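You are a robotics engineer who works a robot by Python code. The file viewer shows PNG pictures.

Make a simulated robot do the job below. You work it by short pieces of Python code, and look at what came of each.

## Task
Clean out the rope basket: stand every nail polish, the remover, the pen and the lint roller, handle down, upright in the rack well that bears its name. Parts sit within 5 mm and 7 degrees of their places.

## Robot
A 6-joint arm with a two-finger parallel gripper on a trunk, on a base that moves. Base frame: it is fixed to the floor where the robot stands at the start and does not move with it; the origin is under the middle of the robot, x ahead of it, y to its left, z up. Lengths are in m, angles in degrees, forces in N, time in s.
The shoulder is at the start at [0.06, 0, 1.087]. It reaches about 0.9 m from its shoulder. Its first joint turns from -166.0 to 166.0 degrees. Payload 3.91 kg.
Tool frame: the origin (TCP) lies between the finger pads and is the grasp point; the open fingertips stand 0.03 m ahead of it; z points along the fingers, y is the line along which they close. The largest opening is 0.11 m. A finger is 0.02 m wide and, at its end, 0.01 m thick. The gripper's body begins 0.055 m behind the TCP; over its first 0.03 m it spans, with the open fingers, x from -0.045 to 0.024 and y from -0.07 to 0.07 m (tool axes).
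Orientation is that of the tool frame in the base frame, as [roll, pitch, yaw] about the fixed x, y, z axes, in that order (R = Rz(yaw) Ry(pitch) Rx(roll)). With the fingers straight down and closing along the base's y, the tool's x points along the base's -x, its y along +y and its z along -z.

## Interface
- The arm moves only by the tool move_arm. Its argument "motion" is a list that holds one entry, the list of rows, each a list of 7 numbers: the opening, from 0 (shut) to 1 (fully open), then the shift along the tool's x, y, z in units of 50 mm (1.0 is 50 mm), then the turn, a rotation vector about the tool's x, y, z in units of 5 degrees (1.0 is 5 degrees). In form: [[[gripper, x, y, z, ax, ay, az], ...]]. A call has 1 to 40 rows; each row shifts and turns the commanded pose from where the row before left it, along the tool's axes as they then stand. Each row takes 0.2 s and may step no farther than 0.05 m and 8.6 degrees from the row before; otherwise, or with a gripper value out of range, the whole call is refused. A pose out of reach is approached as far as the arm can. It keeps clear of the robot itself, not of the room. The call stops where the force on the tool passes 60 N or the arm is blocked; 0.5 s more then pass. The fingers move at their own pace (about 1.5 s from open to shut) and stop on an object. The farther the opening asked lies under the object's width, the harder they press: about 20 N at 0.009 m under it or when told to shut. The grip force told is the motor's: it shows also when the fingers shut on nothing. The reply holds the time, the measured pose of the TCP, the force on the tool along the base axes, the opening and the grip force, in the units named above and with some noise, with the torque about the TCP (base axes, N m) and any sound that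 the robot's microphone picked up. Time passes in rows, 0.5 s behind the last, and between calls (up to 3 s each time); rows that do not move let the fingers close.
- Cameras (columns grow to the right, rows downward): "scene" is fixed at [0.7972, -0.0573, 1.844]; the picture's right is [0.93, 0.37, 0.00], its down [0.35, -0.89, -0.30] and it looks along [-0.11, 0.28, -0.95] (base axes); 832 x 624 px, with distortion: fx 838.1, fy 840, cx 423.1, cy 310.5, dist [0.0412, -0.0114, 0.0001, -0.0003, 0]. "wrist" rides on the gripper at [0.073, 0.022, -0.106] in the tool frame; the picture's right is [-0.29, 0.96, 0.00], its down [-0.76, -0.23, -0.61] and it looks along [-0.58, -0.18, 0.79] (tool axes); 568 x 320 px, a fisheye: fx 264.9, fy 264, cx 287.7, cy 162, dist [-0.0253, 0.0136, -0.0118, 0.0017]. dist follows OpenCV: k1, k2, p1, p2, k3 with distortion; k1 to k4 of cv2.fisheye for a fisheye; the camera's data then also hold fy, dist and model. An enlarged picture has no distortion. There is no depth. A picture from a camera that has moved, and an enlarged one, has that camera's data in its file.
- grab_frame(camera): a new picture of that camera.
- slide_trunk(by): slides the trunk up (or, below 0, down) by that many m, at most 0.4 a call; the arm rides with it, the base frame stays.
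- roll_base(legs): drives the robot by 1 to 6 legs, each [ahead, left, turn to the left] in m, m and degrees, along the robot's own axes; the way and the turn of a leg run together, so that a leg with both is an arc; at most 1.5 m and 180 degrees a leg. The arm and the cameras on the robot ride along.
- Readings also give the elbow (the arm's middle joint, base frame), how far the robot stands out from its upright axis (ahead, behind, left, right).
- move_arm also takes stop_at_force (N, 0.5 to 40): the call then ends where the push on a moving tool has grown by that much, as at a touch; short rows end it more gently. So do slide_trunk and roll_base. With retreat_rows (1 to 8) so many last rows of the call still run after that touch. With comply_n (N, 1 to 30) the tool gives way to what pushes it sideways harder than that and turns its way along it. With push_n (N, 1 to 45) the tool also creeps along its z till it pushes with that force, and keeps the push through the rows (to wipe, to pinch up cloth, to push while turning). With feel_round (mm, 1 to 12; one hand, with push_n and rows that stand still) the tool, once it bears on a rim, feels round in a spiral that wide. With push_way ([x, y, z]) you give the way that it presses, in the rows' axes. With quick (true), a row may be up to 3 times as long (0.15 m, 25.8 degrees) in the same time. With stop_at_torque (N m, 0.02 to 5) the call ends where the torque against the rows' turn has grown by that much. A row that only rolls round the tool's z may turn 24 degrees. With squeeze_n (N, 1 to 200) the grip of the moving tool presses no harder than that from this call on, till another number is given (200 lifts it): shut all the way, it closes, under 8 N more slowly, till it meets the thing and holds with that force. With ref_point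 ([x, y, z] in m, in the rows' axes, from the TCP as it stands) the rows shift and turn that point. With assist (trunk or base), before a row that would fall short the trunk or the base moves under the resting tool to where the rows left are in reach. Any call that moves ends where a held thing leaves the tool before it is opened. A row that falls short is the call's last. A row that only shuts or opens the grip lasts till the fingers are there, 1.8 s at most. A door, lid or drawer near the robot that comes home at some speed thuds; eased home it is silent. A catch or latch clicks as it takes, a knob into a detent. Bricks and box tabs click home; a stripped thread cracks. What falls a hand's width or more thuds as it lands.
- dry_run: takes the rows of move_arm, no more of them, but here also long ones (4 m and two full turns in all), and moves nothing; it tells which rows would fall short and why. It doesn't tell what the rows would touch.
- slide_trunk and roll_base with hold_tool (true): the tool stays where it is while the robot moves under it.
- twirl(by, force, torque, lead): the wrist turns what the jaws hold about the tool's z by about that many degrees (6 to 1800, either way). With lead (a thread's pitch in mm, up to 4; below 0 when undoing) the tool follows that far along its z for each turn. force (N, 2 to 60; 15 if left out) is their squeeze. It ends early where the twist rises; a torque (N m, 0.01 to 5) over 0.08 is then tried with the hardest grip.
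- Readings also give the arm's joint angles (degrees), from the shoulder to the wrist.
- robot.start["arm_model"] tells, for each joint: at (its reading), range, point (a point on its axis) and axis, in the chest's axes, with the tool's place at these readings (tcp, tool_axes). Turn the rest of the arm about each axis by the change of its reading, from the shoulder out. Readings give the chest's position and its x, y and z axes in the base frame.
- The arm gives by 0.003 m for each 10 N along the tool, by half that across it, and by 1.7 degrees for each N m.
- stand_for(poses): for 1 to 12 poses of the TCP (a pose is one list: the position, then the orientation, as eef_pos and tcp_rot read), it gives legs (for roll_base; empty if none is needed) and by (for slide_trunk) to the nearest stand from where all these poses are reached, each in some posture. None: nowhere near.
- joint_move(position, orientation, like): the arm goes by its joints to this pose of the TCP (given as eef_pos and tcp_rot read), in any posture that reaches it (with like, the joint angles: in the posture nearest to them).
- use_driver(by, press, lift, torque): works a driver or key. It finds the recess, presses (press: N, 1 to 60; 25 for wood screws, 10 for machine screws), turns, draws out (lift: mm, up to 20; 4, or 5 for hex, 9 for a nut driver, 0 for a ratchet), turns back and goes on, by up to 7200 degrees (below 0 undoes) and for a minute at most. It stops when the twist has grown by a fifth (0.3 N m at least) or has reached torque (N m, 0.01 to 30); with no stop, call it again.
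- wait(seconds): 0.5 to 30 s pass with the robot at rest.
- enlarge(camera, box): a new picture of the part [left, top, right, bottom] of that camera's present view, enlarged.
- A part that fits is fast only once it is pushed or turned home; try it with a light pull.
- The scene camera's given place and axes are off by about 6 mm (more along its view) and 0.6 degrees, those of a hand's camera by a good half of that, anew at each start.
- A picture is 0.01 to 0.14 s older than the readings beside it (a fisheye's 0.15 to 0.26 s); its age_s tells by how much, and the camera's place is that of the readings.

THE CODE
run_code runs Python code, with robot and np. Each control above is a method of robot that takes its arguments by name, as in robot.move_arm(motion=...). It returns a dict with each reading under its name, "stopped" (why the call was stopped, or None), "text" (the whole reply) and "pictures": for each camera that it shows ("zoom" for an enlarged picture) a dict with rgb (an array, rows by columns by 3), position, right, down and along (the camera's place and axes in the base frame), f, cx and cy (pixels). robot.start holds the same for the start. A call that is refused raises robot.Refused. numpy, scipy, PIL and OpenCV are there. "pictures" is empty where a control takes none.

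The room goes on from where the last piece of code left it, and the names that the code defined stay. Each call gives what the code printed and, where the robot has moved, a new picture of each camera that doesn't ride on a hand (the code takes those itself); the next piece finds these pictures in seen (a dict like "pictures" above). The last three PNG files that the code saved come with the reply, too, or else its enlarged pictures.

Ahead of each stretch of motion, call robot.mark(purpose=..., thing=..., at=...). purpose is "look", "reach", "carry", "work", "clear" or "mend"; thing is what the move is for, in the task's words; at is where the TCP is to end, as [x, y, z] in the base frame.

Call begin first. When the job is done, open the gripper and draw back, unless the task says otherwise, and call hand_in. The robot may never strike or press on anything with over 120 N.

Request:
begin()

```text
The code runs in /workdir/runs/start0.
clock: 0.0
eef_pos: [0.4077, -0.2108, 1.092]
tcp_rot: [-180.0, 0.0, 179.9]
contact_force: [0.1, 0.1, -0.1]
torque: [0.01, -0.01, -0.05]
width: 0.11
gripper_force: 0.0
joint angles: [31.2, 20.7, 0.0, 89.1, 0.0, 70.3, -31.2]
elbow: [0.1426, -0.0524, 1.4365]
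trunk travel left (down, up): [-0.527, 0.063]
robot x, y, heading: [-0.0027, -0.0003, 0.0]
stands out: [0.461, 0.296, 0.296, 0.296]
chest position: [0.0011, 0.0014, 1.0883]
chest axes: [[1.0, 0.0, -0.0004], [0.0, 1.0, 0.0], [0.0004, 0.0, 1.0]]
at 0 s; pictures: scene
```

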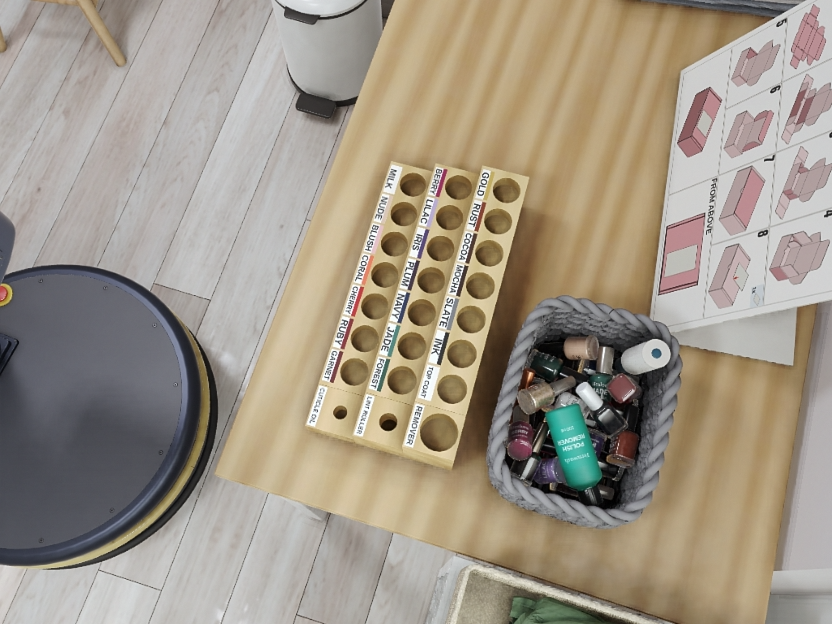

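```python
import json
print({k:(v if k not in('pictures',) else None) for k,v in robot.start.items()})
for k,v in robot.start['pictures'].items():
    print(k,{a:b for a,b in v.items() if a!='rgb'})
from PIL import Image
z=robot.enlarge(camera='scene',box=[480,290,690,540])
print(z['text']); print({a:b for a,b in z['pictures']['zoom'].items() if a!='rgb'}, z['pictures']['zoom']['rgb'].shape)
Image.fromarray(z['pictures']['zoom']['rgb']).save('a.png')
z2=robot.enlarge(camera='scene',box=[290,150,540,480])
Image.fromarray(z2['pictures']['zoom']['rgb']).save('b.png')
w=robot.grab_frame(camera='wrist')
print({a:b for a,b in w['pictures']['wrist'].items() if a!='rgb'})
Image.fromarray(w['pictures']['wrist']['rgb']).save('c.png')
```

```text
{'stopped': None, 'text': 'clock: 0.0\neef_pos: [0.4077, -0.2108, 1.092]\ntcp_rot: [-180.0, 0.0, 179.9]\ncontact_force: [0.1, 0.1, -0.1]\ntorque: [0.01, -0.01, -0.05]\nwidth: 0.11\ngripper_force: 0.0\njoint angles: [31.2, 20.7, 0.0, 89.1, 0.0, 70.3, -31.2]\nelbow: [0.1426, -0.0524, 1.4365]\ntrunk travel left (down, up): [-0.527, 0.063]\nrobot x, y, heading: [-0.0027, -0.0003, 0.0]\nstands out: [0.461, 0.296, 0.296, 0.296]\nchest position: [0.0011, 0.0014, 1.0883]\nchest axes: [[1.0, 0.0, -0.0004], [0.0, 1.0, 0.0], [0.0004, 0.0, 1.0]]', 'clock': 0.0, 'eef_pos': [0.4077, -0.2108, 1.092], 'tcp_rot': [-180.0, 0.0, 179.9], 'contact_force': [0.1, 0.1, -0.1], 'torque': [0.01, -0.01, -0.05], 'width': 0.11, 'gripper_force': 0.0, 'joint angles': [31.2, 20.7, 0.0, 89.1, 0.0, 70.3, -31.2], 'elbow': [0.1426, -0.0524, 1.4365], 'trunk travel left (down, up)': [-0.527, 0.063], 'robot x, y, heading': [-0.0027, -0.0003, 0.0], 'stands out': [0.461, 0.296, 0.296, 0.296], 'chest position': [0.0011, 0.0014, 1.0883], 'chest axes': [[1.0, 0.0, -0.0004], [0.0, 1.0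, 0.0], [0.0004, 0.0, 1.0]], 'pictures': None, 'arm_model': {'at': [31.16, 20.68, 0.0, 89.06, -0.01, 70.26, -31.16], 'range': [[-164.0, 164.0], [-84.0, 118.0], [0.0, 0.0], [2.0, 152.0], [-164.0, 164.0], [-115.0, 115.0], [-172.0, 172.0]], 'point': [[0.0596, 0.0, -0.1654], [0.0595, 0.0, 0.0002], [0.0925, -0.02, 0.1024], [0.1454, -0.052, 0.3514], [0.2233, -0.0991, 0.2868], [0.4074, -0.2104, 0.2098], [0.4074, -0.2104, 0.1398]], 'axis': [[0.0004, 0.0, -1.0], [0.5174, 0.8558, 0.0002], [0.0, 0.0, 0.0], [0.5174, 0.8558, 0.0002], [0.8056, -0.487, -0.3374], [0.5174, 0.8558, 0.0002], [0.0004, -0.0001, -1.0]], 'slides': [False, False, False, False, False, False, False], 'tcp': [0.4075, -0.2104, 0.0048], 'tool_axes': [[-1.0, 0.0, -0.0004], [0.0, 1.0, -0.0001], [0.0004, -0.0001, -1.0]]}}
scene {'position': array([ 0.7972, -0.0573,  1.844 ]), 'right': array([0.9299, 0.3678, 0.    ]), 'down': array([ 0.3505, -0.8861, -0.3031]), 'along': array([-0.1115,  0.2819, -0.9529]), 'f': 838.1, 'cx': 423.1, 'cy': 310.5, 'fy': 840.0, 'dist': array([ 0.0412, -0.0114,  0.0001, -0.0003,  0.    ]), 'model': 'radial', 'age_s': 0.082}
wrist {'position': array([ 0.3362, -0.1897,  1.1964]), 'right': array([ 0.2906,  0.9569, -0.0011]), 'down': array([ 0.7602, -0.2301,  0.6075]), 'along': array([ 0.581 , -0.1774, -0.7944]), 'f': 264.9, 'cx': 287.7, 'cy': 162.0, 'fy': 264.0, 'dist': array([-0.0253,  0.0136, -0.0118,  0.0017]), 'model': 'fisheye', 'age_s': 0.194}
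2.52 times; it has an f, cx and cy of its own
{'position': array([ 0.7972, -0.0573,  1.844 ]), 'right': array([0.9299, 0.3678, 0.    ]), 'down': array([ 0.3505, -0.8861, -0.3031]), 'along': array([-0.1115,  0.2819, -0.9529]), 'f': 2113.6, 'cx': 9.0, 'cy': 51.5, 'age_s': 0.082} (627, 832, 3)
{'position': array([ 0.3362, -0.1897,  1.1964]), 'right': array([ 0.2906,  0.9569, -0.0011]), 'down': array([ 0.7602, -0.2301,  0.6075]), 'along': array([ 0.581 , -0.1774, -0.7944]), 'f': 264.9, 'cx': 287.7, 'cy': 162.0, 'fy': 264.0, 'dist': array([-0.0253,  0.0136, -0.0118,  0.0017]), 'model': 'fisheye', 'age_s': 0.194}
at 0 s; pictures: a.png, b.png, c.png
```

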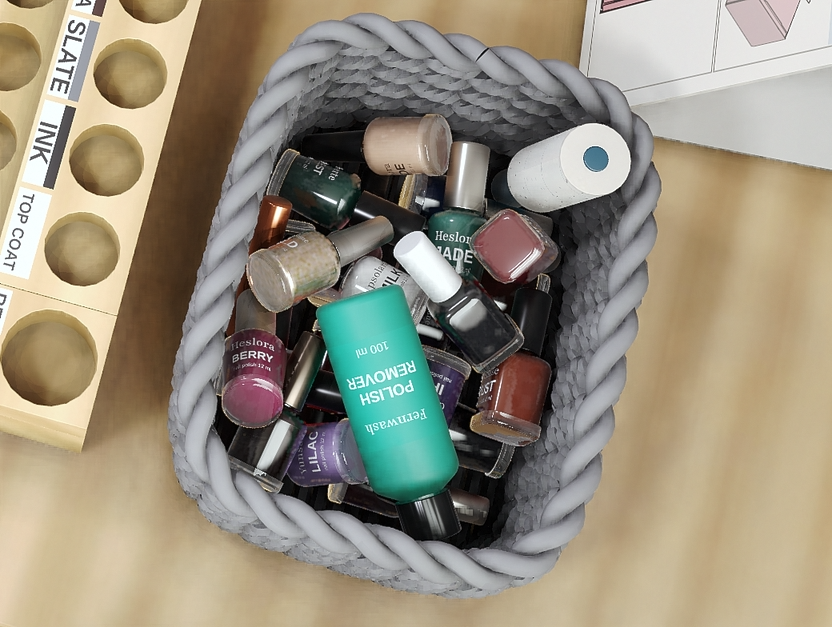

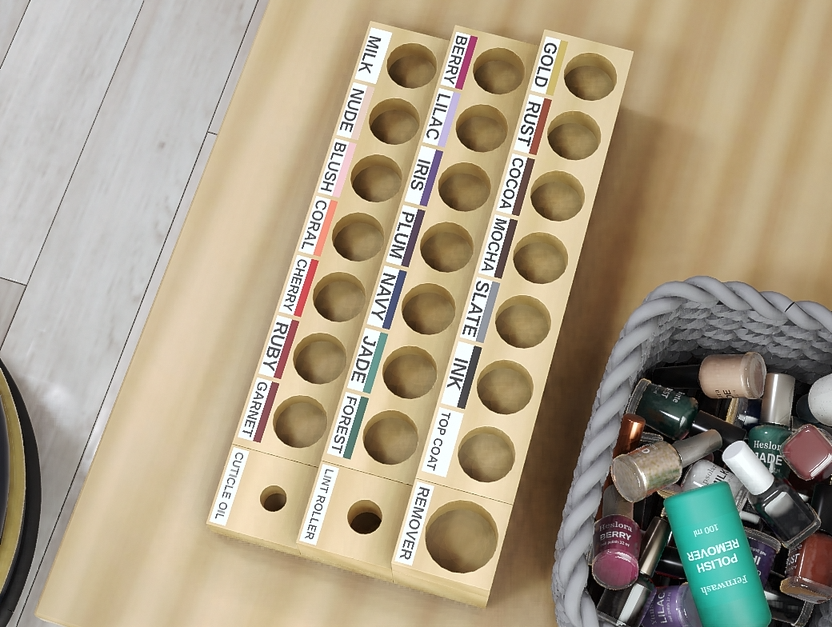

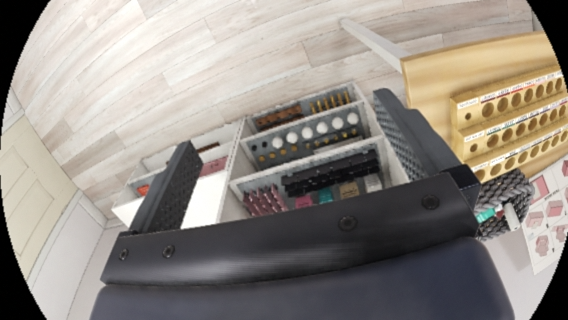

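```python
import cv2, numpy as np
from scipy.spatial.transform import Rotation as Rot
np.set_printoptions(precision=4,suppress=True,linewidth=150)
def camR(c): return np.array([c['right'],c['down'],c['along']]).T
def camK(c): return np.array([[c['f'],0,c['cx']],[0,c.get('fy',c['f']),c['cy']],[0,0,1.]])
def ray(c,uv):
    uv=np.array(uv,float).reshape(-1,1,2)
    m=c.get('model')
    if m=='fisheye': n=cv2.fisheye.undistortPoints(uv,camK(c),np.array(c['dist'],float).reshape(4,1))
    elif m=='radial': n=cv2.undistortPoints(uv,camK(c),np.array(c['dist'],float))
    else: n=cv2.undistortPoints(uv,camK(c),None)
    n=n.reshape(-1,2); d=np.c_[n,np.ones(len(n))]@camR(c).T
    d/=np.linalg.norm(d,axis=1)[:,None]
    return d if len(d)>1 else d[0]
def proj(c,P):
    P=np.array(P,float).reshape(-1,3); q=(P-c['position'])@camR(c)
    m=c.get('model')
    if m=='fisheye': uv,_=cv2.fisheye.projectPoints(q.reshape(-1,1,3),np.zeros(3),np.zeros(3),camK(c),np.array(c['dist'],float).reshape(4,1))
    else: uv,_=cv2.projectPoints(q,np.zeros(3),np.zeros(3),camK(c),np.array(c['dist'],float) if m=='radial' else None)
    uv=uv.reshape(-1,2)
    return uv if len(uv)>1 else uv[0]
def atz(c,uv,z):
    d=ray(c,uv); p=np.array(c['position'])
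    if d.ndim==1: return p+d*(z-p[2])/d[2]
    return p+d*((z-p[2])/d[:,2])[:,None]
def tri(*obs):
    A=np.zeros((3,3));b=np.zeros(3);L=[]
    for c,uv in obs:
        d=ray(c,uv);M=np.eye(3)-np.outer(d,d);A+=M;b+=M@c['position'];L.append((M,c['position']))
    P=np.linalg.solve(A,b)
    return P,[round(float(np.linalg.norm(M@(P-p)))*1000,1) for M,p in L]
def zoom(cam,box,name=None):
    z=robot.enlarge(camera=cam,box=[int(b) for b in box])['pictures']['zoom']
    if name: Image.fromarray(z['rgb']).save(name)
    return z
S_rack=z2['pictures']['zoom']; S_bask=z['pictures']['zoom']; W0=w['pictures']['wrist']
Wz=zoom('wrist',[390,30,568,260],'a.png')
print({a:b for a,b in Wz.items() if a!='rgb'},Wz['rgb'].shape)
za=zoom('scene',[510,320,650,430],'b.png')
zb=zoom('scene',[500,410,640,520],'c.png')
```

```text
{'position': array([ 0.3362, -0.1897,  1.1964]), 'right': array([ 0.2906,  0.9569, -0.0011]), 'down': array([ 0.7602, -0.2301,  0.6075]), 'along': array([ 0.581 , -0.1774, -0.7944]), 'f': 132.4, 'cx': 283.8, 'cy': 283.8, 'age_s': 0.194} (568, 568, 3)
at 0 s; pictures: a.png, b.png, c.png
```

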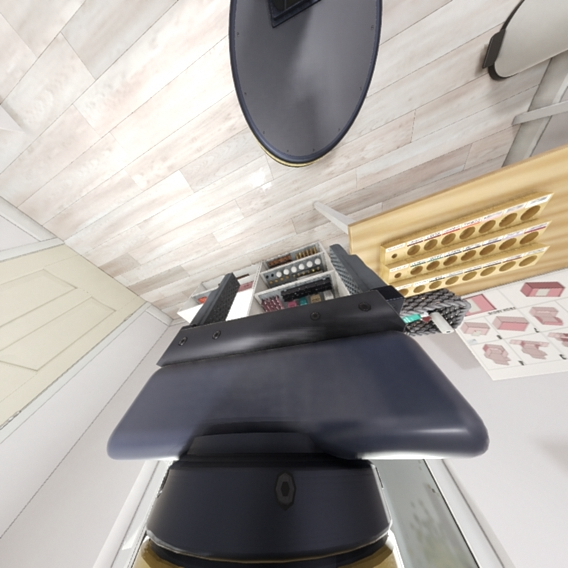

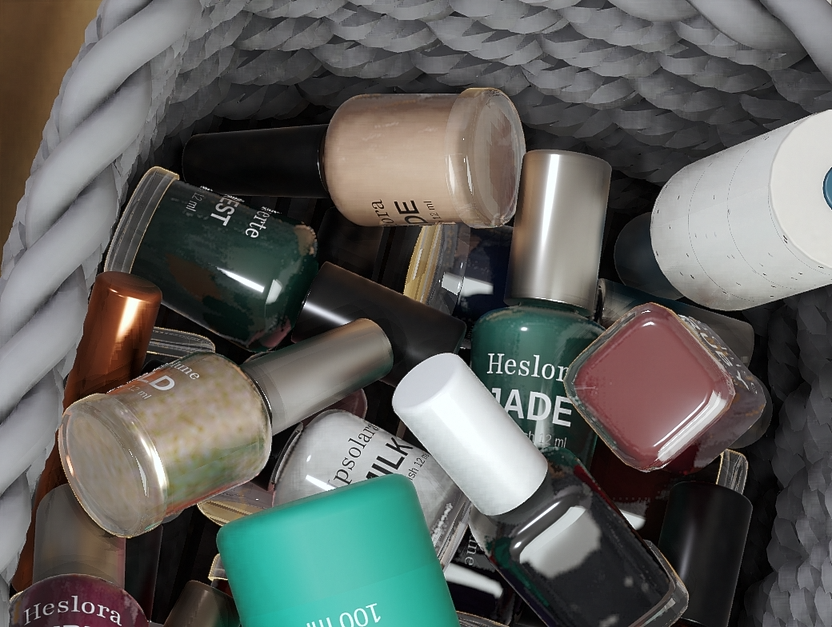

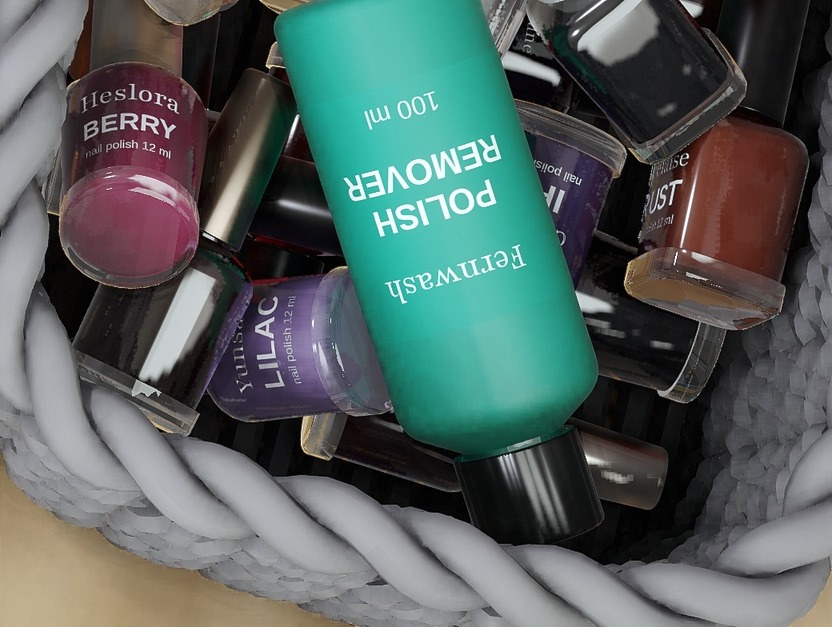

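```python
for i,b in enumerate([[440,85,510,175],[230,100,330,180]]):
    zz=robot.enlarge(camera='wrist',box=b); Wz=zz['pictures']['zoom']
    print(zz['text'],{a:b for a,b in Wz.items() if a!='rgb'},Wz['rgb'].shape)
    Image.fromarray(Wz['rgb']).save('ab'[i]+'.png')
Image.fromarray(W0['rgb'][20:260,390:568]).resize((178*4,240*4),Image.BICUBIC).save('c.png')
```

```text
3.93 times; it has an f, cx and cy of its own {'position': array([ 0.3362, -0.1897,  1.1964]), 'right': array([ 0.2906,  0.9569, -0.0011]), 'down': array([ 0.7602, -0.2301,  0.6075]), 'along': array([ 0.581 , -0.1774, -0.7944]), 'f': 1040.8, 'cx': -681.4, 'cy': 466.0, 'age_s': 0.194} (568, 568, 3)
5.49 times; it has an f, cx and cy of its own {'position': array([ 0.3362, -0.1897,  1.1964]), 'right': array([ 0.2906,  0.9569, -0.0011]), 'down': array([ 0.7602, -0.2301,  0.6075]), 'along': array([ 0.581 , -0.1774, -0.7944]), 'f': 1454.7, 'cx': 328.7, 'cy': 410.8, 'age_s': 0.194} (568, 568, 3)
at 0 s; pictures: a.png, b.png, c.png
```

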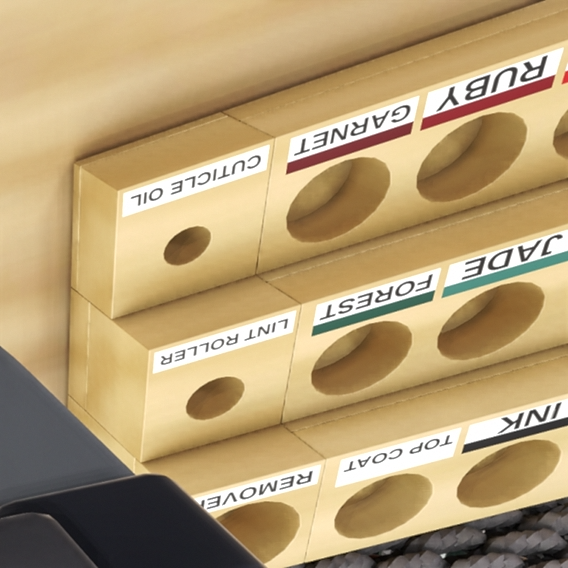

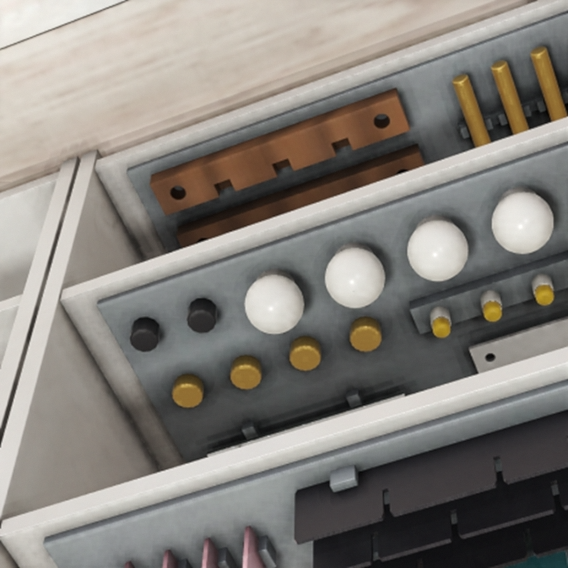

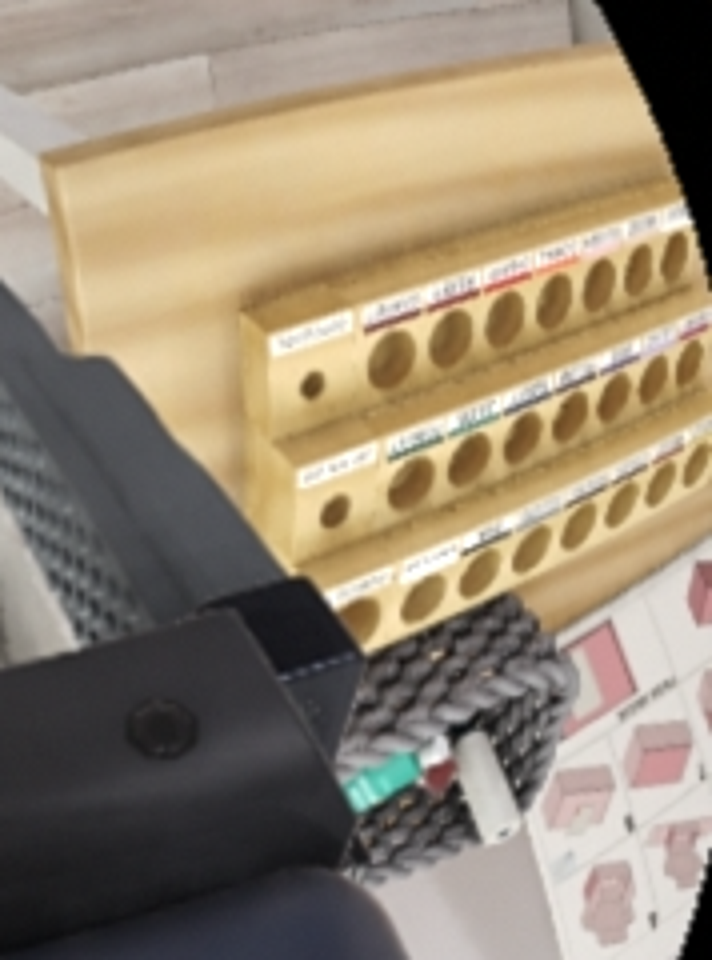

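```python
Wz=zoom('wrist',[440,85,510,175])
pairs={'cut':((273,498),(187,245.5)),'lint':((364.5,517),(215,398)),'garnet':((300,421),(338,199.5)),'ruby':((319.5,358.5),(471.5,157)),
'forest':((390.5,437.5),(361,358)),'jade':((409,372),(490.5,320.5)),'top':((486.5,454.5),(383,506.5)),'ink':((504.5,386.5),(508,472.5)),
'c1':((206.5,523),(118,189)),'c2':((296,542),(148,350))}
for k,(a,b) in pairs.items(): print(k,tri((S_rack,a),(Wz,b)))
S0=robot.start['pictures']['scene']
print('tablecorner',tri((S0,(216,474)),(W0,(390+55/4,20+160/4))))
Wb=zoom('wrist',[470,170,540,240],'a.png')
r1=zoom('scene',[295,350,475,480],'b.png')
r2=zoom('scene',[360,150,540,285],'c.png')
```

```text
cut (array([0.6237, 0.0936, 0.7983]), [5.4, 5.4])
lint (array([0.6875, 0.1007, 0.8232]), [5.5, 5.5])
garnet (array([0.6196, 0.1481, 0.7979]), [5.3, 5.3])
ruby (array([0.6147, 0.1929, 0.7983]), [5.3, 5.3])
forest (array([0.6832, 0.1551, 0.8229]), [5.4, 5.4])
jade (array([0.678 , 0.2002, 0.8232]), [5.1, 5.1])
top (array([0.747 , 0.1621, 0.8484]), [5.3, 5.3])
ink (array([0.7418, 0.2077, 0.8478]), [4.9, 4.9])
c1 (array([0.5893, 0.0626, 0.7978]), [5.7, 5.7])
c2 (array([0.653 , 0.0695, 0.8231]), [5.3, 5.3])
tablecorner (array([ 0.5008, -0.0299,  0.7573]), [7.3, 7.3])
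at 0 s; pictures: a.png, b.png, c.png
```

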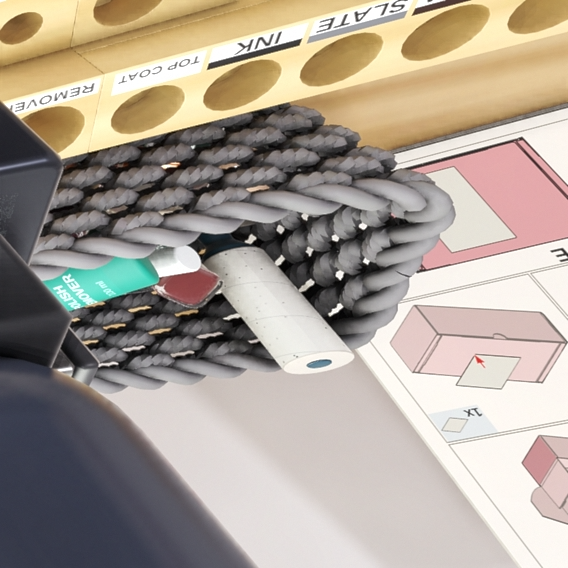

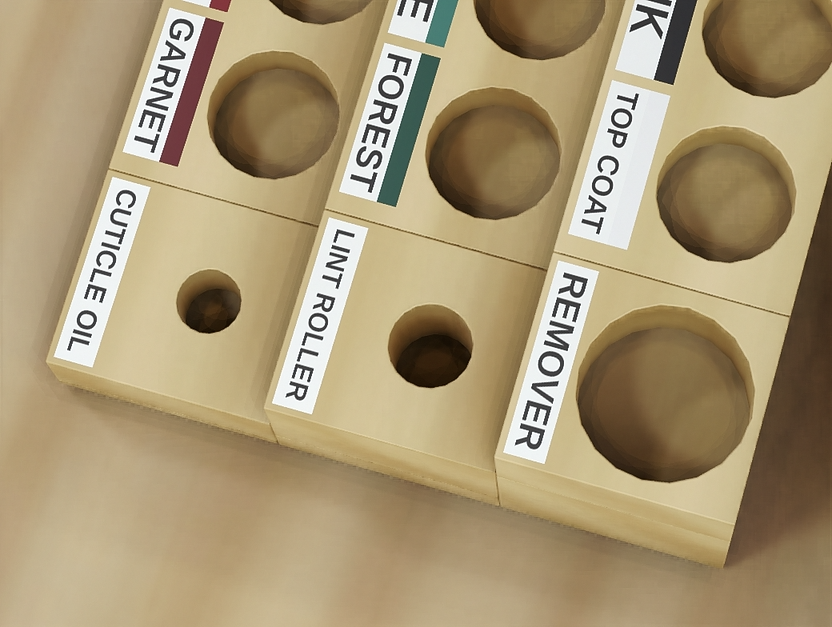

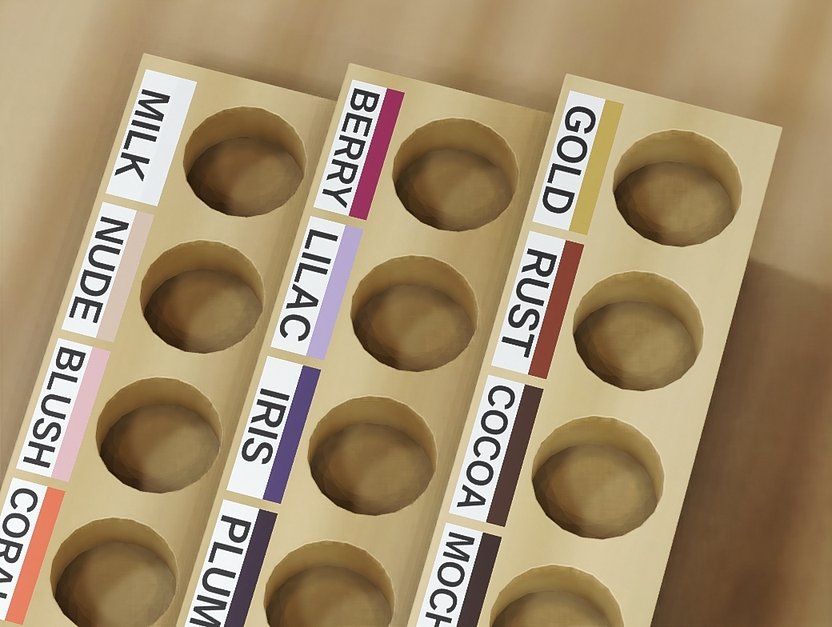

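```python
import time, os
print(os.cpu_count())
print('roller top',tri((S_bask,(596,158)),(Wb,(319,363))))
print('rim mark',tri((S_bask,(484,53)),(Wb,(406,273))))
print('white cap',tri((S_bask,(411,246)),(Wb,(188,259))))
print('maroon',tri((S_bask,(508,245)),(Wb,(190,287))))
for uv in [(365,25),(295,55),(235,190),(185,400),(200,480),(300,540),(470,575),(560,540),(590,440),(645,190),(620,110),(540,70)]:
    print(uv,atz(S_bask,uv,0.885))
print('table edge',atz(S0,[(216,474),(395,0),(460,555),(768,624),(812,310)],0.755))
print('trash',atz(S0,[(315,105),(330,100)],0.02),atz(S0,[(300,15)],0.3))
print('leg',atz(S0,[(315,515)],0.0))
print('base',atz(S0,[(207,400),(70,268),(70,565)],0.25))
print('sheet',atz(S0,[(650,320),(681,70),(795,365)],0.76))
for nm,c,pts in [('garnet',r1,[(207,115),(341,115)]),('rem',r1,[(577,393),(755,393)]),('lint',r1,[(388,346),(473,346)]),('cut',r1,[(177,301),(241,301)])]:
    zt={'garnet':.798,'rem':.848,'lint':.823,'cut':.798}[nm]
    p=atz(c,pts,zt); print(nm,p.mean(0),np.linalg.norm(p[0]-p[1]))
a=zoom('scene',[0,0,420,315],'a.png'); b=zoom('scene',[150,420,560,624],'b.png')
c=zoom('wrist',[100,80,500,300],'c.png')
import importlib
for m in ['numba','torch','trimesh','skimage','matplotlib','mujoco','sklearn']:
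    print(m, importlib.util.find_spec(m) is not None)
```

```text
2
roller top (array([0.9548, 0.2764, 0.9033]), [4.4, 4.4])
rim mark (array([0.8928, 0.3121, 0.8869]), [4.6, 4.6])
white cap (array([0.8931, 0.2202, 0.8543]), [5.3, 5.3])
maroon (array([0.9371, 0.2391, 0.8483]), [4.9, 4.9])
(365, 25) [0.8384 0.3014 0.885 ]
(295, 55) [0.8122 0.2748 0.885 ]
(235, 190) [0.8079 0.2021 0.885 ]
(185, 400) [0.8199 0.1018 0.885 ]
(200, 480) [0.8384 0.0708 0.885 ]
(300, 540) [0.8886 0.0625 0.885 ]
(470, 575) [0.9634 0.0758 0.885 ]
(560, 540) [0.9959 0.1049 0.885 ]
(590, 440) [0.9955 0.152  0.885 ]
(645, 190) [0.9858 0.2725 0.885 ]
(620, 110) [0.9638 0.3055 0.885 ]
(540, 70) [0.9228 0.3106 0.885 ]
table edge [[ 0.504  -0.0362  0.755 ]
 [ 0.446   0.7133  0.755 ]
 [ 0.8296 -0.0144  0.755 ]
 [ 1.2026  0.0497  0.755 ]
 [ 1.1589  0.4591  0.755 ]]
trash [[0.1403 0.878  0.02  ]
 [0.1691 0.9046 0.02  ]] [0.1229 0.9239 0.3   ]
leg [ 0.5349 -0.0221  0.    ]
base [[ 0.2903  0.0937  0.25  ]
 [-0.0835  0.2361  0.25  ]
 [ 0.1954 -0.2667  0.25  ]]
sheet [[0.9599 0.3635 0.76  ]
 [0.8887 0.7512 0.76  ]
 [1.1547 0.374  0.76  ]]
garnet [0.6232 0.1434 0.798 ] 0.037072973015197054
rem [0.7542 0.1033 0.848 ] 0.04586985743967272
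lint [0.6905 0.096  0.823 ] 0.022537015580161107
cut [0.6271 0.089  0.798 ] 0.017446343148930305
numba False
torch False
trimesh False
skimage False
matplotlib False
mujoco True
sklearn False
at 0 s; pictures: a.png, b.png, c.png
```

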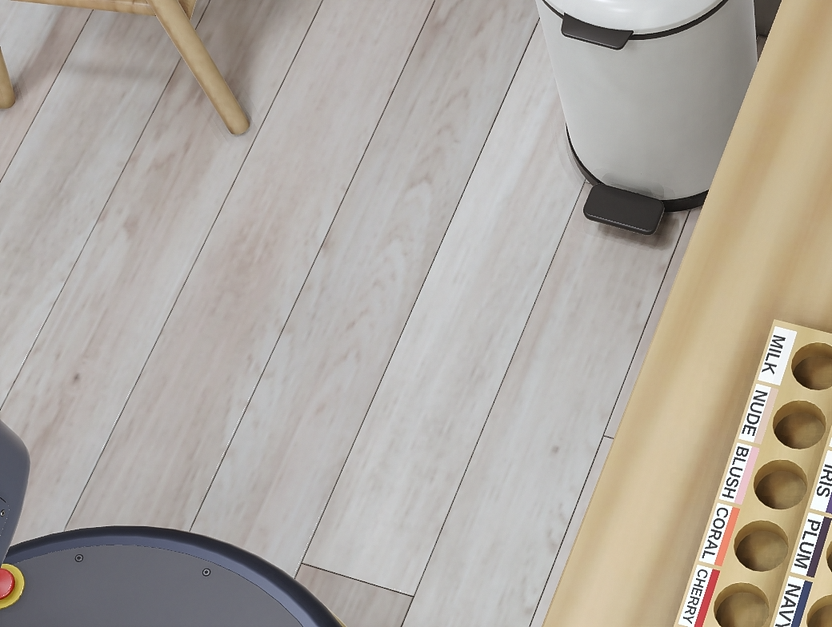

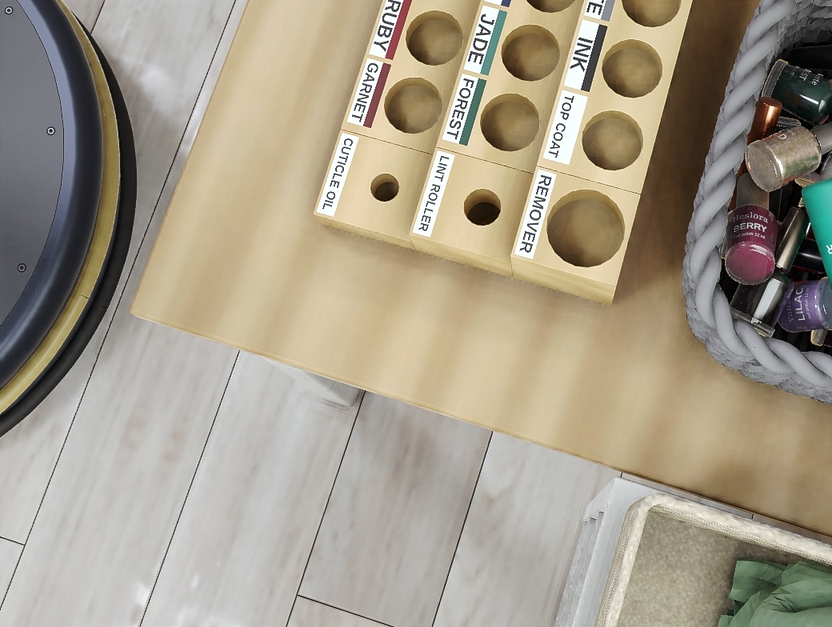

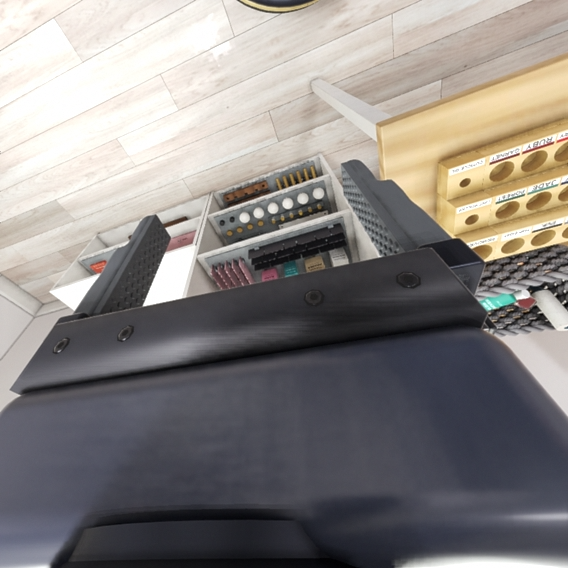

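```python
Wwide=zoom('wrist',[390,30,568,260])
Image.fromarray(Wwide['rgb']).resize((1136,1136),Image.BICUBIC).save('a.png')
def R_of(rpy): return Rot.from_euler('xyz',rpy,degrees=True).as_matrix()
def rpy_of(R): return Rot.from_matrix(R).as_euler('xyz',degrees=True)
def T_of(r): return np.array(r['eef_pos'],float),R_of(r['tcp_rot'])
st=[]
for i in range(12):
    g=robot.grab_frame(camera='wrist'); st.append(g)
print(st[0].keys()); print(st[0]['text'])
print(np.array([s['pictures']['wrist']['position'] for s in st]).std(0))
p0,R0=T_of(robot.start)
print('cam in tool',R0.T@(W0['position']-p0), R0.T@camR(W0))
def tool_cam(c,p,R):
    d=dict(c); d['position']=R.T@(c['position']-p)
    for k in('right','down','along'): d[k]=R.T@c[k]
    return d
ct=tool_cam(Wwide,p0,R0); ct['position']=np.array([0.073,0.022,-0.106])
def atplane(c,uv,ax,val):
    d=ray(c,uv);p=c['position'];return p+d*(val-p[ax])/d[ax]
for nm,uv in [('plate L far',(181,330)),('plate R far',(381,289)),('plate L near',(157,365)),('plate R near',(404,332)),('house L',(160,368)),('house R',(410,333)),('house L near',(108,452)),('house R near',(488,445)),('cyl L',(175,463)),('cyl R',(372,462)),('cyl L2',(145,535)),('cyl R2',(392,535))]:
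    print(nm,atplane(ct,uv,0,0.024),atplane(ct,uv,0,0.03))
f1=zoom('wrist',[110,130,230,250],'b.png'); f2=zoom('wrist',[365,80,485,200],'c.png')
```

```text
dict_keys(['stopped', 'text', 'taken', 'pictures'])
taken
[0. 0. 0.]
cam in tool [ 0.0715  0.021  -0.1044] [[-0.2889 -0.7606 -0.5813]
 [ 0.9574 -0.2288 -0.1764]
 [ 0.0011 -0.6075  0.7944]]
plate L far [ 0.024  -0.0567 -0.0602] [ 0.03   -0.0471 -0.0658]
plate R far [ 0.024   0.0528 -0.0601] [ 0.03    0.049  -0.0657]
plate L near [ 0.024  -0.0564 -0.0793] [ 0.03   -0.0468 -0.0825]
plate R near [ 0.024   0.0487 -0.0809] [ 0.03    0.0454 -0.084 ]
house L [ 0.024  -0.053  -0.0809] [ 0.03   -0.0438 -0.084 ]
house R [ 0.024   0.05   -0.0815] [ 0.03    0.0466 -0.0845]
house L near [ 0.024  -0.0512 -0.1051] [ 0.03   -0.0422 -0.1052]
house R near [ 0.024   0.0476 -0.1046] [ 0.03    0.0445 -0.1048]
cyl L [ 0.024  -0.0234 -0.107 ] [ 0.03   -0.0179 -0.1069]
cyl R [ 0.024   0.0262 -0.1066] [ 0.03    0.0257 -0.1065]
cyl L2 [ 0.024  -0.0239 -0.1162] [ 0.03   -0.0183 -0.115 ]
cyl R2 [ 0.024   0.0257 -0.1137] [ 0.03    0.0253 -0.1128]
at 0 s; pictures: a.png, b.png, c.png
```

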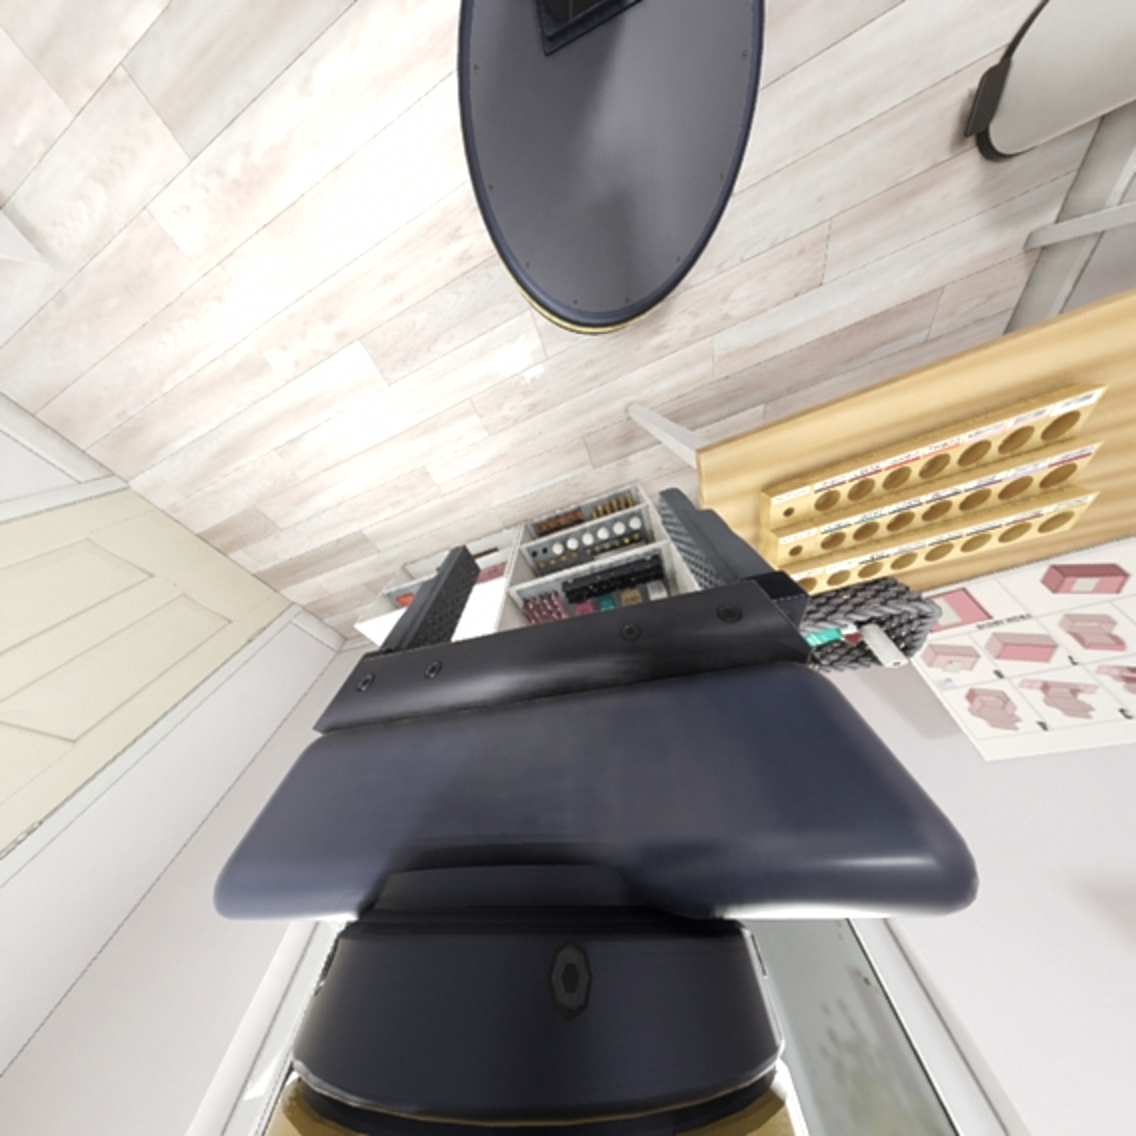

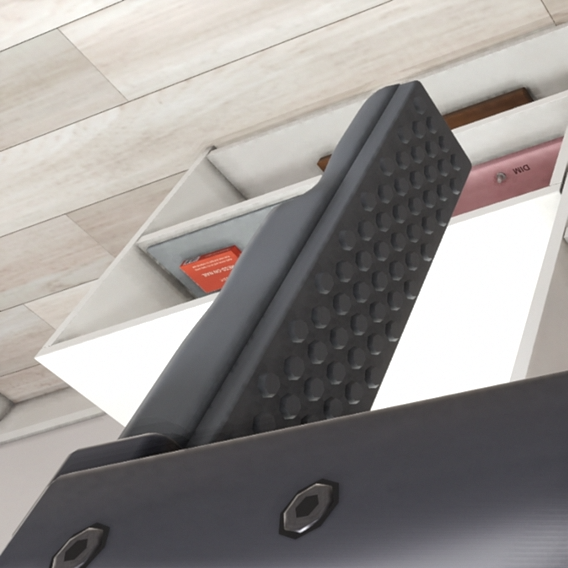

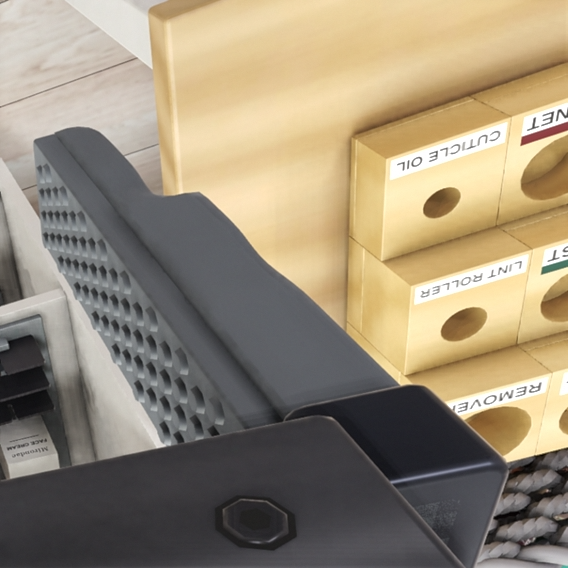

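```python
CT=np.array([0.073,0.022,-0.106])
c1=tool_cam(f1,p0,R0); c2=tool_cam(f2,p0,R0)
for cp in (CT,np.array([0.0715,0.021,-0.1044])):
    c1['position']=cp;c2['position']=cp
    print('L',atplane(c1,(416,82),1,-0.055),atplane(c1,(472,168),1,-0.055),atplane(c1,(205,443),1,-0.055),atplane(c1,(372,408),1,-0.055))
    print('R',atplane(c2,(34,140),1,0.055),atplane(c2,(43,245),1,0.055),atplane(c2,(245,428),1,0.055),atplane(c2,(168,445),1,0.055))
c1['position']=CT;c2['position']=CT
for uv in [(34,140),(54,133),(85,127),(105,135),(155,195),(200,194),(240,225),(275,268),(400,385)]:
    print(uv,atplane(c2,uv,0,0.01))
for uv in [(422,386),(508,467),(285,415),(385,483)]: print('slider',atplane(c2,uv,0,0.02),atplane(c2,uv,0,0.015))
AM=robot.start['arm_model']
idx=[0,1,3,4,5,6]
AX=np.array(AM['axis'])[idx]; AX/=np.linalg.norm(AX,axis=1)[:,None]; PT=np.array(AM['point'])[idx]; Q0=np.array(AM['at'])[idx]; RG=np.array(AM['range'])[idx]
def fk(q):
    R=np.eye(3);t=np.zeros(3);pts=[];axs=[]
    for a,p,d in zip(AX,PT,np.radians(np.array(q)-Q0)):
        pts.append(R@p+t);axs.append(R@a)
        r=Rot.from_rotvec(a*d).as_matrix(); t=R@(p-r@p)+t; R=R@r
    return R@np.array(AM['tcp'])+t,R@np.array(AM['tool_axes']).T,np.array(pts),np.array(axs)
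p,R,pts,axs=fk([0,0,0,0,0,0]);print(p,R,pts,axs,sep='\n')
```

```text
L [ 0.0143 -0.055   0.0168] [-0.0042 -0.055   0.0171] [ 0.0146 -0.055  -0.0509] [-0.0046 -0.055  -0.0327]
R [0.003  0.055  0.0408] [-0.0199  0.055   0.0418] [ 0.0039  0.055  -0.0404] [-0.0172  0.055  -0.0206]
L [ 0.0135 -0.055   0.0168] [-0.0047 -0.055   0.0171] [ 0.0139 -0.055  -0.05  ] [-0.005 -0.055 -0.032]
R [-0.0006  0.055   0.0469] [-0.0242  0.055   0.0479] [ 0.0003  0.055  -0.0368] [-0.0214  0.055  -0.0164]
(34, 140) [0.01   0.0517 0.0262]
(54, 133) [0.01   0.0551 0.0268]
(85, 127) [0.01   0.0598 0.0259]
(105, 135) [0.01   0.0614 0.0212]
(155, 195) [ 0.01    0.0609 -0.0004]
(200, 194) [ 0.01    0.0657 -0.0031]
(240, 225) [ 0.01    0.0665 -0.0125]
(275, 268) [ 0.01    0.0658 -0.0228]
(400, 385) [ 0.01    0.0663 -0.0448]
slider [ 0.02    0.0605 -0.0551] [ 0.015   0.0641 -0.0503]
slider [ 0.02    0.0606 -0.0642] [ 0.015   0.0642 -0.0603]
slider [ 0.02    0.0505 -0.0552] [ 0.015   0.0532 -0.0504]
slider [ 0.02    0.0532 -0.0636] [ 0.015   0.0561 -0.0596]
[ 0.0591 -0.      0.9052]
[[ 1.     -0.0003 -0.0005]
 [ 0.0003  1.     -0.0001]
 [ 0.0005  0.0001  1.    ]]
[[ 0.0596  0.     -0.1654]
 [ 0.0595 -0.      0.0002]
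 [ 0.0294 -0.      0.3642]
 [ 0.0595 -0.      0.4717]
 [ 0.0593 -0.      0.7002]
 [ 0.0593 -0.      0.7702]]
[[ 0.0004  0.     -1.    ]
 [-0.0001  1.     -0.    ]
 [-0.0001  1.     -0.    ]
 [-0.0004 -0.      1.    ]
 [-0.0002  1.     -0.    ]
 [-0.0005 -0.0001  1.    ]]
at 0 s; pictures: none, as the robot has not moved
```

```python
def Rtool(zdir,xhint):
    z=np.array(zdir,float);z/=np.linalg.norm(z);x=np.array(xhint,float);x=x-z*(x@z);x/=np.linalg.norm(x)
    return np.array([x,np.cross(z,x),z]).T
U=np.array([-0.0301,0.364]);F=np.array([0.0299,0.336]);LU=np.linalg.norm(U);LF=np.linalg.norm(F)
aU=np.arctan2(U[0],U[1]);aF=np.arctan2(F[0],F[1])
def ik_all(p,R,chest,head):
    # returns list of joint vectors (deg), elbow up
    Rh=Rot.from_euler('z',head,degrees=True).as_matrix()
    pc=Rh.T@(p-chest);Rc=Rh.T@R
    wv=pc-0.205*Rc[:,2]-np.array([0.0595,0,0])
    r=np.hypot(wv[0],wv[1]);d=np.hypot(r,wv[2])
    c=(d*d-LU*LU-LF*LF)/(2*LU*LF)
    if abs(c)>1: return []
    g=np.arccos(c);q4=g-(aF-aU)
    q2=np.arctan2(r,wv[2])-np.arctan2(LF*np.sin(g),LU+LF*np.cos(g))-aU
    yaw=np.arctan2(wv[1],wv[0])
    M=(Rot.from_euler('ZY',[yaw,q2+q4]).as_matrix()).T@Rc
    out=[]
    b=np.arccos(np.clip(M[2,2],-1,1));a=np.arctan2(M[1,2],M[0,2]);cc=np.arctan2(M[2,1],-M[2,0])
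    wrap=lambda x:(x+np.pi)%(2*np.pi)-np.pi
    for (a1,b1,c1) in((a,b,cc),(wrap(a+np.pi),-b,wrap(cc+np.pi))):
        out.append(np.degrees([-yaw,q2,q4,a1,b1,c1]))
    return out
def inlim(q,m=0): return bool(np.all(q>=RG[:,0]+m)&np.all(q<=RG[:,1]-m))
print(ik_all(p0,R0,np.array([0,0,1.087]),0))
def pose(p,R): return [float(v) for v in list(p)+list(rpy_of(R))]
ex=np.array([0.994,0.109,0]);ey=np.array([-0.109,0.994,0]);ez=np.array([0,0,1.])
def Rplace(phi,yaw=0,camup=True):
    h=Rot.from_euler('z',yaw,degrees=True).apply(ex)
    z=h*np.sin(np.radians(phi))-ez*np.cos(np.radians(phi))
    x=h*np.cos(np.radians(phi))+ez*np.sin(np.radians(phi))
    return Rtool(z,x if camup else -x)
def Rdown(tx,ty): return Rtool(-ez+ex*np.tan(np.radians(tx))+ey*np.tan(np.radians(ty)),-ex)
B=[pose([0.95,0.28,0.79],Rdown(0,0)),pose([0.96,0.11,0.79],Rdown(0,0)),pose([0.9,0.19,0.79],Rdown(-20,0)),pose([0.9,0.19,1.0],Rdown(0,0))]
for phi in(45,60,75,90):
    P=[pose([0.625,0.145,0.845],Rplace(phi)),pose([0.607,0.28,0.845],Rplace(phi)),pose([0.592,0.415,0.845],Rplace(phi)),pose([0.73,0.29,0.89],Rplace(phi))]
    r=robot.stand_for(poses=B+P); print(phi,{k:v for k,v in r.items() if k!='pictures'})
```

```text
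[array([ 31.1907,  20.7215,  88.9204,  -0.    ,  70.3581, -31.0907]), array([  31.1907,   20.7215,   88.9204, -180.    ,  -70.3581,  148.9093])]
45 {'stopped': None, 'text': 'legs: [[0.525, 0.6, 0.0], [0.0, 0.0, 15.0]]\nby: 0.0', 'legs': [[0.525, 0.6, 0.0], [0.0, 0.0, 15.0]], 'by': 0.0}
60 {'stopped': None, 'text': 'legs: [[0.525, 0.6, 0.0], [0.0, 0.0, 15.0]]\nby: 0.0', 'legs': [[0.525, 0.6, 0.0], [0.0, 0.0, 15.0]], 'by': 0.0}
75 {'stopped': None, 'text': 'legs: None\nby: None', 'legs': None, 'by': None}
code8:37: UserWarning: Gimbal lock detected. Setting third angle to zero since it is not possible to uniquely determine all angles.
  P=[pose([0.625,0.145,0.845],Rplace(phi)),pose([0.607,0.28,0.845],Rplace(phi)),pose([0.592,0.415,0.845],Rplace(phi)),pose([0.73,0.29,0.89],Rplace(phi))]
90 {'stopped': None, 'text': 'legs: None\nby: None', 'legs': None, 'by': None}
at 0 s; pictures: scene
```

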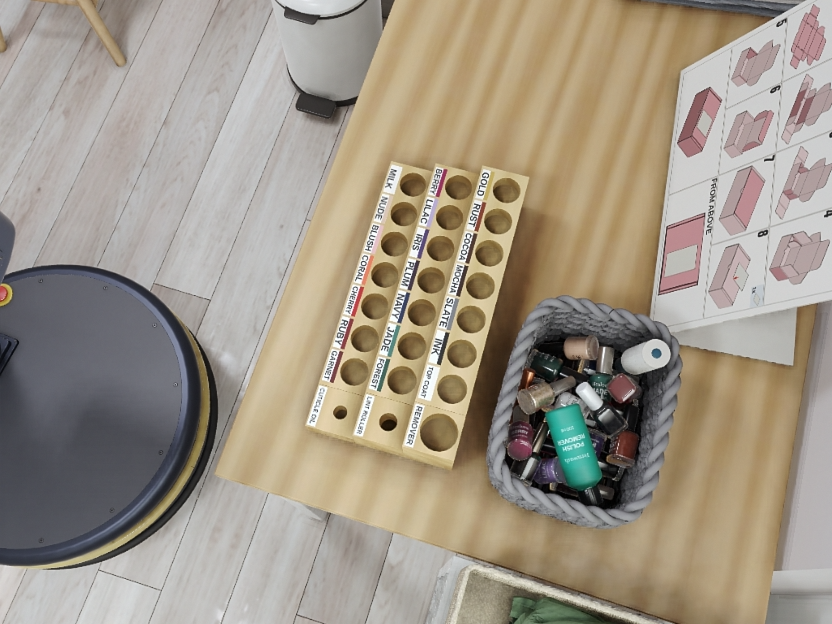

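```python
from scipy.spatial.transform import Slerp
def rows_from(pa,Ra,wps):
    # wps: list of (p,R,grip)
    rows=[]
    for p,R,g in wps:
        d=Ra.T@(p-pa)/0.05; rv=np.degrees(Rot.from_matrix(Ra.T@R).as_rotvec())/5
        rows.append([float(g)]+[float(v) for v in d]+[float(v) for v in rv]); pa,Ra=p,R
    return rows
def Rp0(phi,yaw=0,camup=True): return Rplace(phi,yaw-6.26,camup)
for phi in(45,75):
  for wd,wz in[(0.35,-0.2),(0.25,-0.2),(0.2,-0.2),(0.15,-0.2),(0.25,-0.1),(0.2,-0.1),(0.25,0),(0.2,0)]:
    R=Rp0(phi,0,False); p=np.array([0.06+wd,0,1.087+wz])+0.205*R[:,2]
    r=robot.dry_run(motion=[rows_from(p0,R0,[(p,R,1)])])
    q=ik_all(p,R,np.array([0,0,1.087]),0)
    print(phi,wd,wz,np.round(q[0]),r['text'].replace('\n',' | '))
```

```text
45 0.35 -0.2 [  -0.   73.  100. -180.   38.  180.] would fall short: row 1 (row 1: joint 4, 6 at its end (1 is at the shoulder); short by 0.099 m and 10.0 degrees; another posture of the arm reaches the last pose; with assist the robot looks for a place from which the rows are in reach)
45 0.25 -0.2 [  -0.   75.  116. -180.   56. -180.] would fall short: row 1 (row 1: joint 6 at its end (1 is at the shoulder); short by 0.116 m and 13.0 degrees; another posture of the arm reaches the last pose; with assist the robot looks for a place from which the rows are in reach)
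45 0.2 -0.2 [  -0.   79.  123. -180.   66. -180.] would fall short: row 1 (row 1: joint 6 at its end (1 is at the shoulder); short by 0.132 m and 15.0 degrees; another posture of the arm reaches the last pose; with assist the robot looks for a place from which the rows are in reach)
45 0.15 -0.2 [  -0.   85.  129. -180.   78. -180.] would fall short: row 1 (row 1: joint 6 at its end (1 is at the shoulder); short by 0.146 m and 16.0 degrees; the last pose is in reach with the trunk moved by -0.1 m; with assist the robot looks for a place from which the rows are in reach)
45 0.25 -0.1 [  -0.   54.  125. -180.   45.  180.] would fall short: row 1 (row 1: the arm can't take that pose from this posture; short by 0.113 m and 16.0 degrees; another posture of the arm reaches the last pose; with assist the robot looks for a place from which the rows are in reach)
45 0.2 -0.1 [  -0.   56.  133. -180.   55. -180.] would fall short: row 1 (row 1: joint 6 at its end (1 is at the shoulder); short by 0.07 m and 9.0 degrees; another posture of the arm reaches the last pose; with assist the robot looks for a place from which the rows are in reach)
45 0.25 0 [  -0.   31.  129. -180.   25.  180.] would fall short: row 1 (row 1: the arm can't take that pose from this posture; short by 0.061 m and 11.0 degrees; another posture of the arm reaches the last pose; with assist the robot looks for a place from which the rows are in reach)
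45 0.2 0 [  -0.   29.  137. -180.   31.  180.] would fall short: row 1 (row 1: the arm can't take that pose from this posture; short by 0.06 m and 11.0 degrees; another posture of the arm reaches the last pose; with assist the robot looks for a place from which the rows are in reach)
75 0.35 -0.2 [  -0.   73.  100. -180.   68.  180.] would fall short: row 1 (row 1: joint 4, 6 at its end (1 is at the shoulder); short by 0.108 m and 21.0 degrees; another posture of the arm reaches the last pose; with assist the robot looks for a place from which the rows are in reach)
75 0.25 -0.2 [  -0.   75.  116. -180.   86. -180.] would fall short: row 1 (row 1: joint 6 at its end (1 is at the shoulder); short by 0.116 m and 25.0 degrees; another posture of the arm reaches the last pose; with assist the robot looks for a place from which the rows are in reach)
75 0.2 -0.2 [  -0.   79.  123. -180.   96. -180.] would fall short: row 1 (row 1: joint 6 at its end (1 is at the shoulder); short by 0.12 m and 27.0 degrees; another posture of the arm reaches the last pose; with assist the robot looks for a place from which the rows are in reach)
75 0.15 -0.2 [  -0.   85.  129. -180.  108. -180.] would fall short: row 1 (row 1: joint 6 at its end (1 is at the shoulder); short by 0.125 m and 28.0 degrees; the last pose is in reach with the trunk moved by -0.1 m; with assist the robot looks for a place from which the rows are in reach)
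75 0.25 -0.1 [  -0.   54.  125. -180.   75.  180.] would fall short: row 1 (row 1: joint 4, 6 at its end (1 is at the shoulder); short by 0.065 m and 17.0 degrees; another posture of the arm reaches the last pose; with assist the robot looks for a place from which the rows are in reach)
75 0.2 -0.1 [  -0.   56.  133. -180.   85. -180.] would fall short: row 1 (row 1: joint 6 at its end (1 is at the shoulder); short by 0.07 m and 20.0 degrees; another posture of the arm reaches the last pose; with assist the robot looks for a place from which the rows are in reach)
75 0.25 0 [  -0.   31.  129. -180.   55.  180.] would fall short: row 1 (row 1: joint 4, 6 at its end (1 is at the shoulder); short by 0.042 m and 12.0 degrees; another posture of the arm reaches the last pose; with assist the robot looks for a place from which the rows are in reach)
75 0.2 0 [  -0.   29.  137. -180.   61.  180.] would fall short: row 1 (row 1: joint 4, 6 at its end (1 is at the shoulder); short by 0.037 m and 12.0 degrees; another posture of the arm reaches the last pose; with assist the robot looks for a place from which the rows are in reach)
at 0 s; pictures: scene
```

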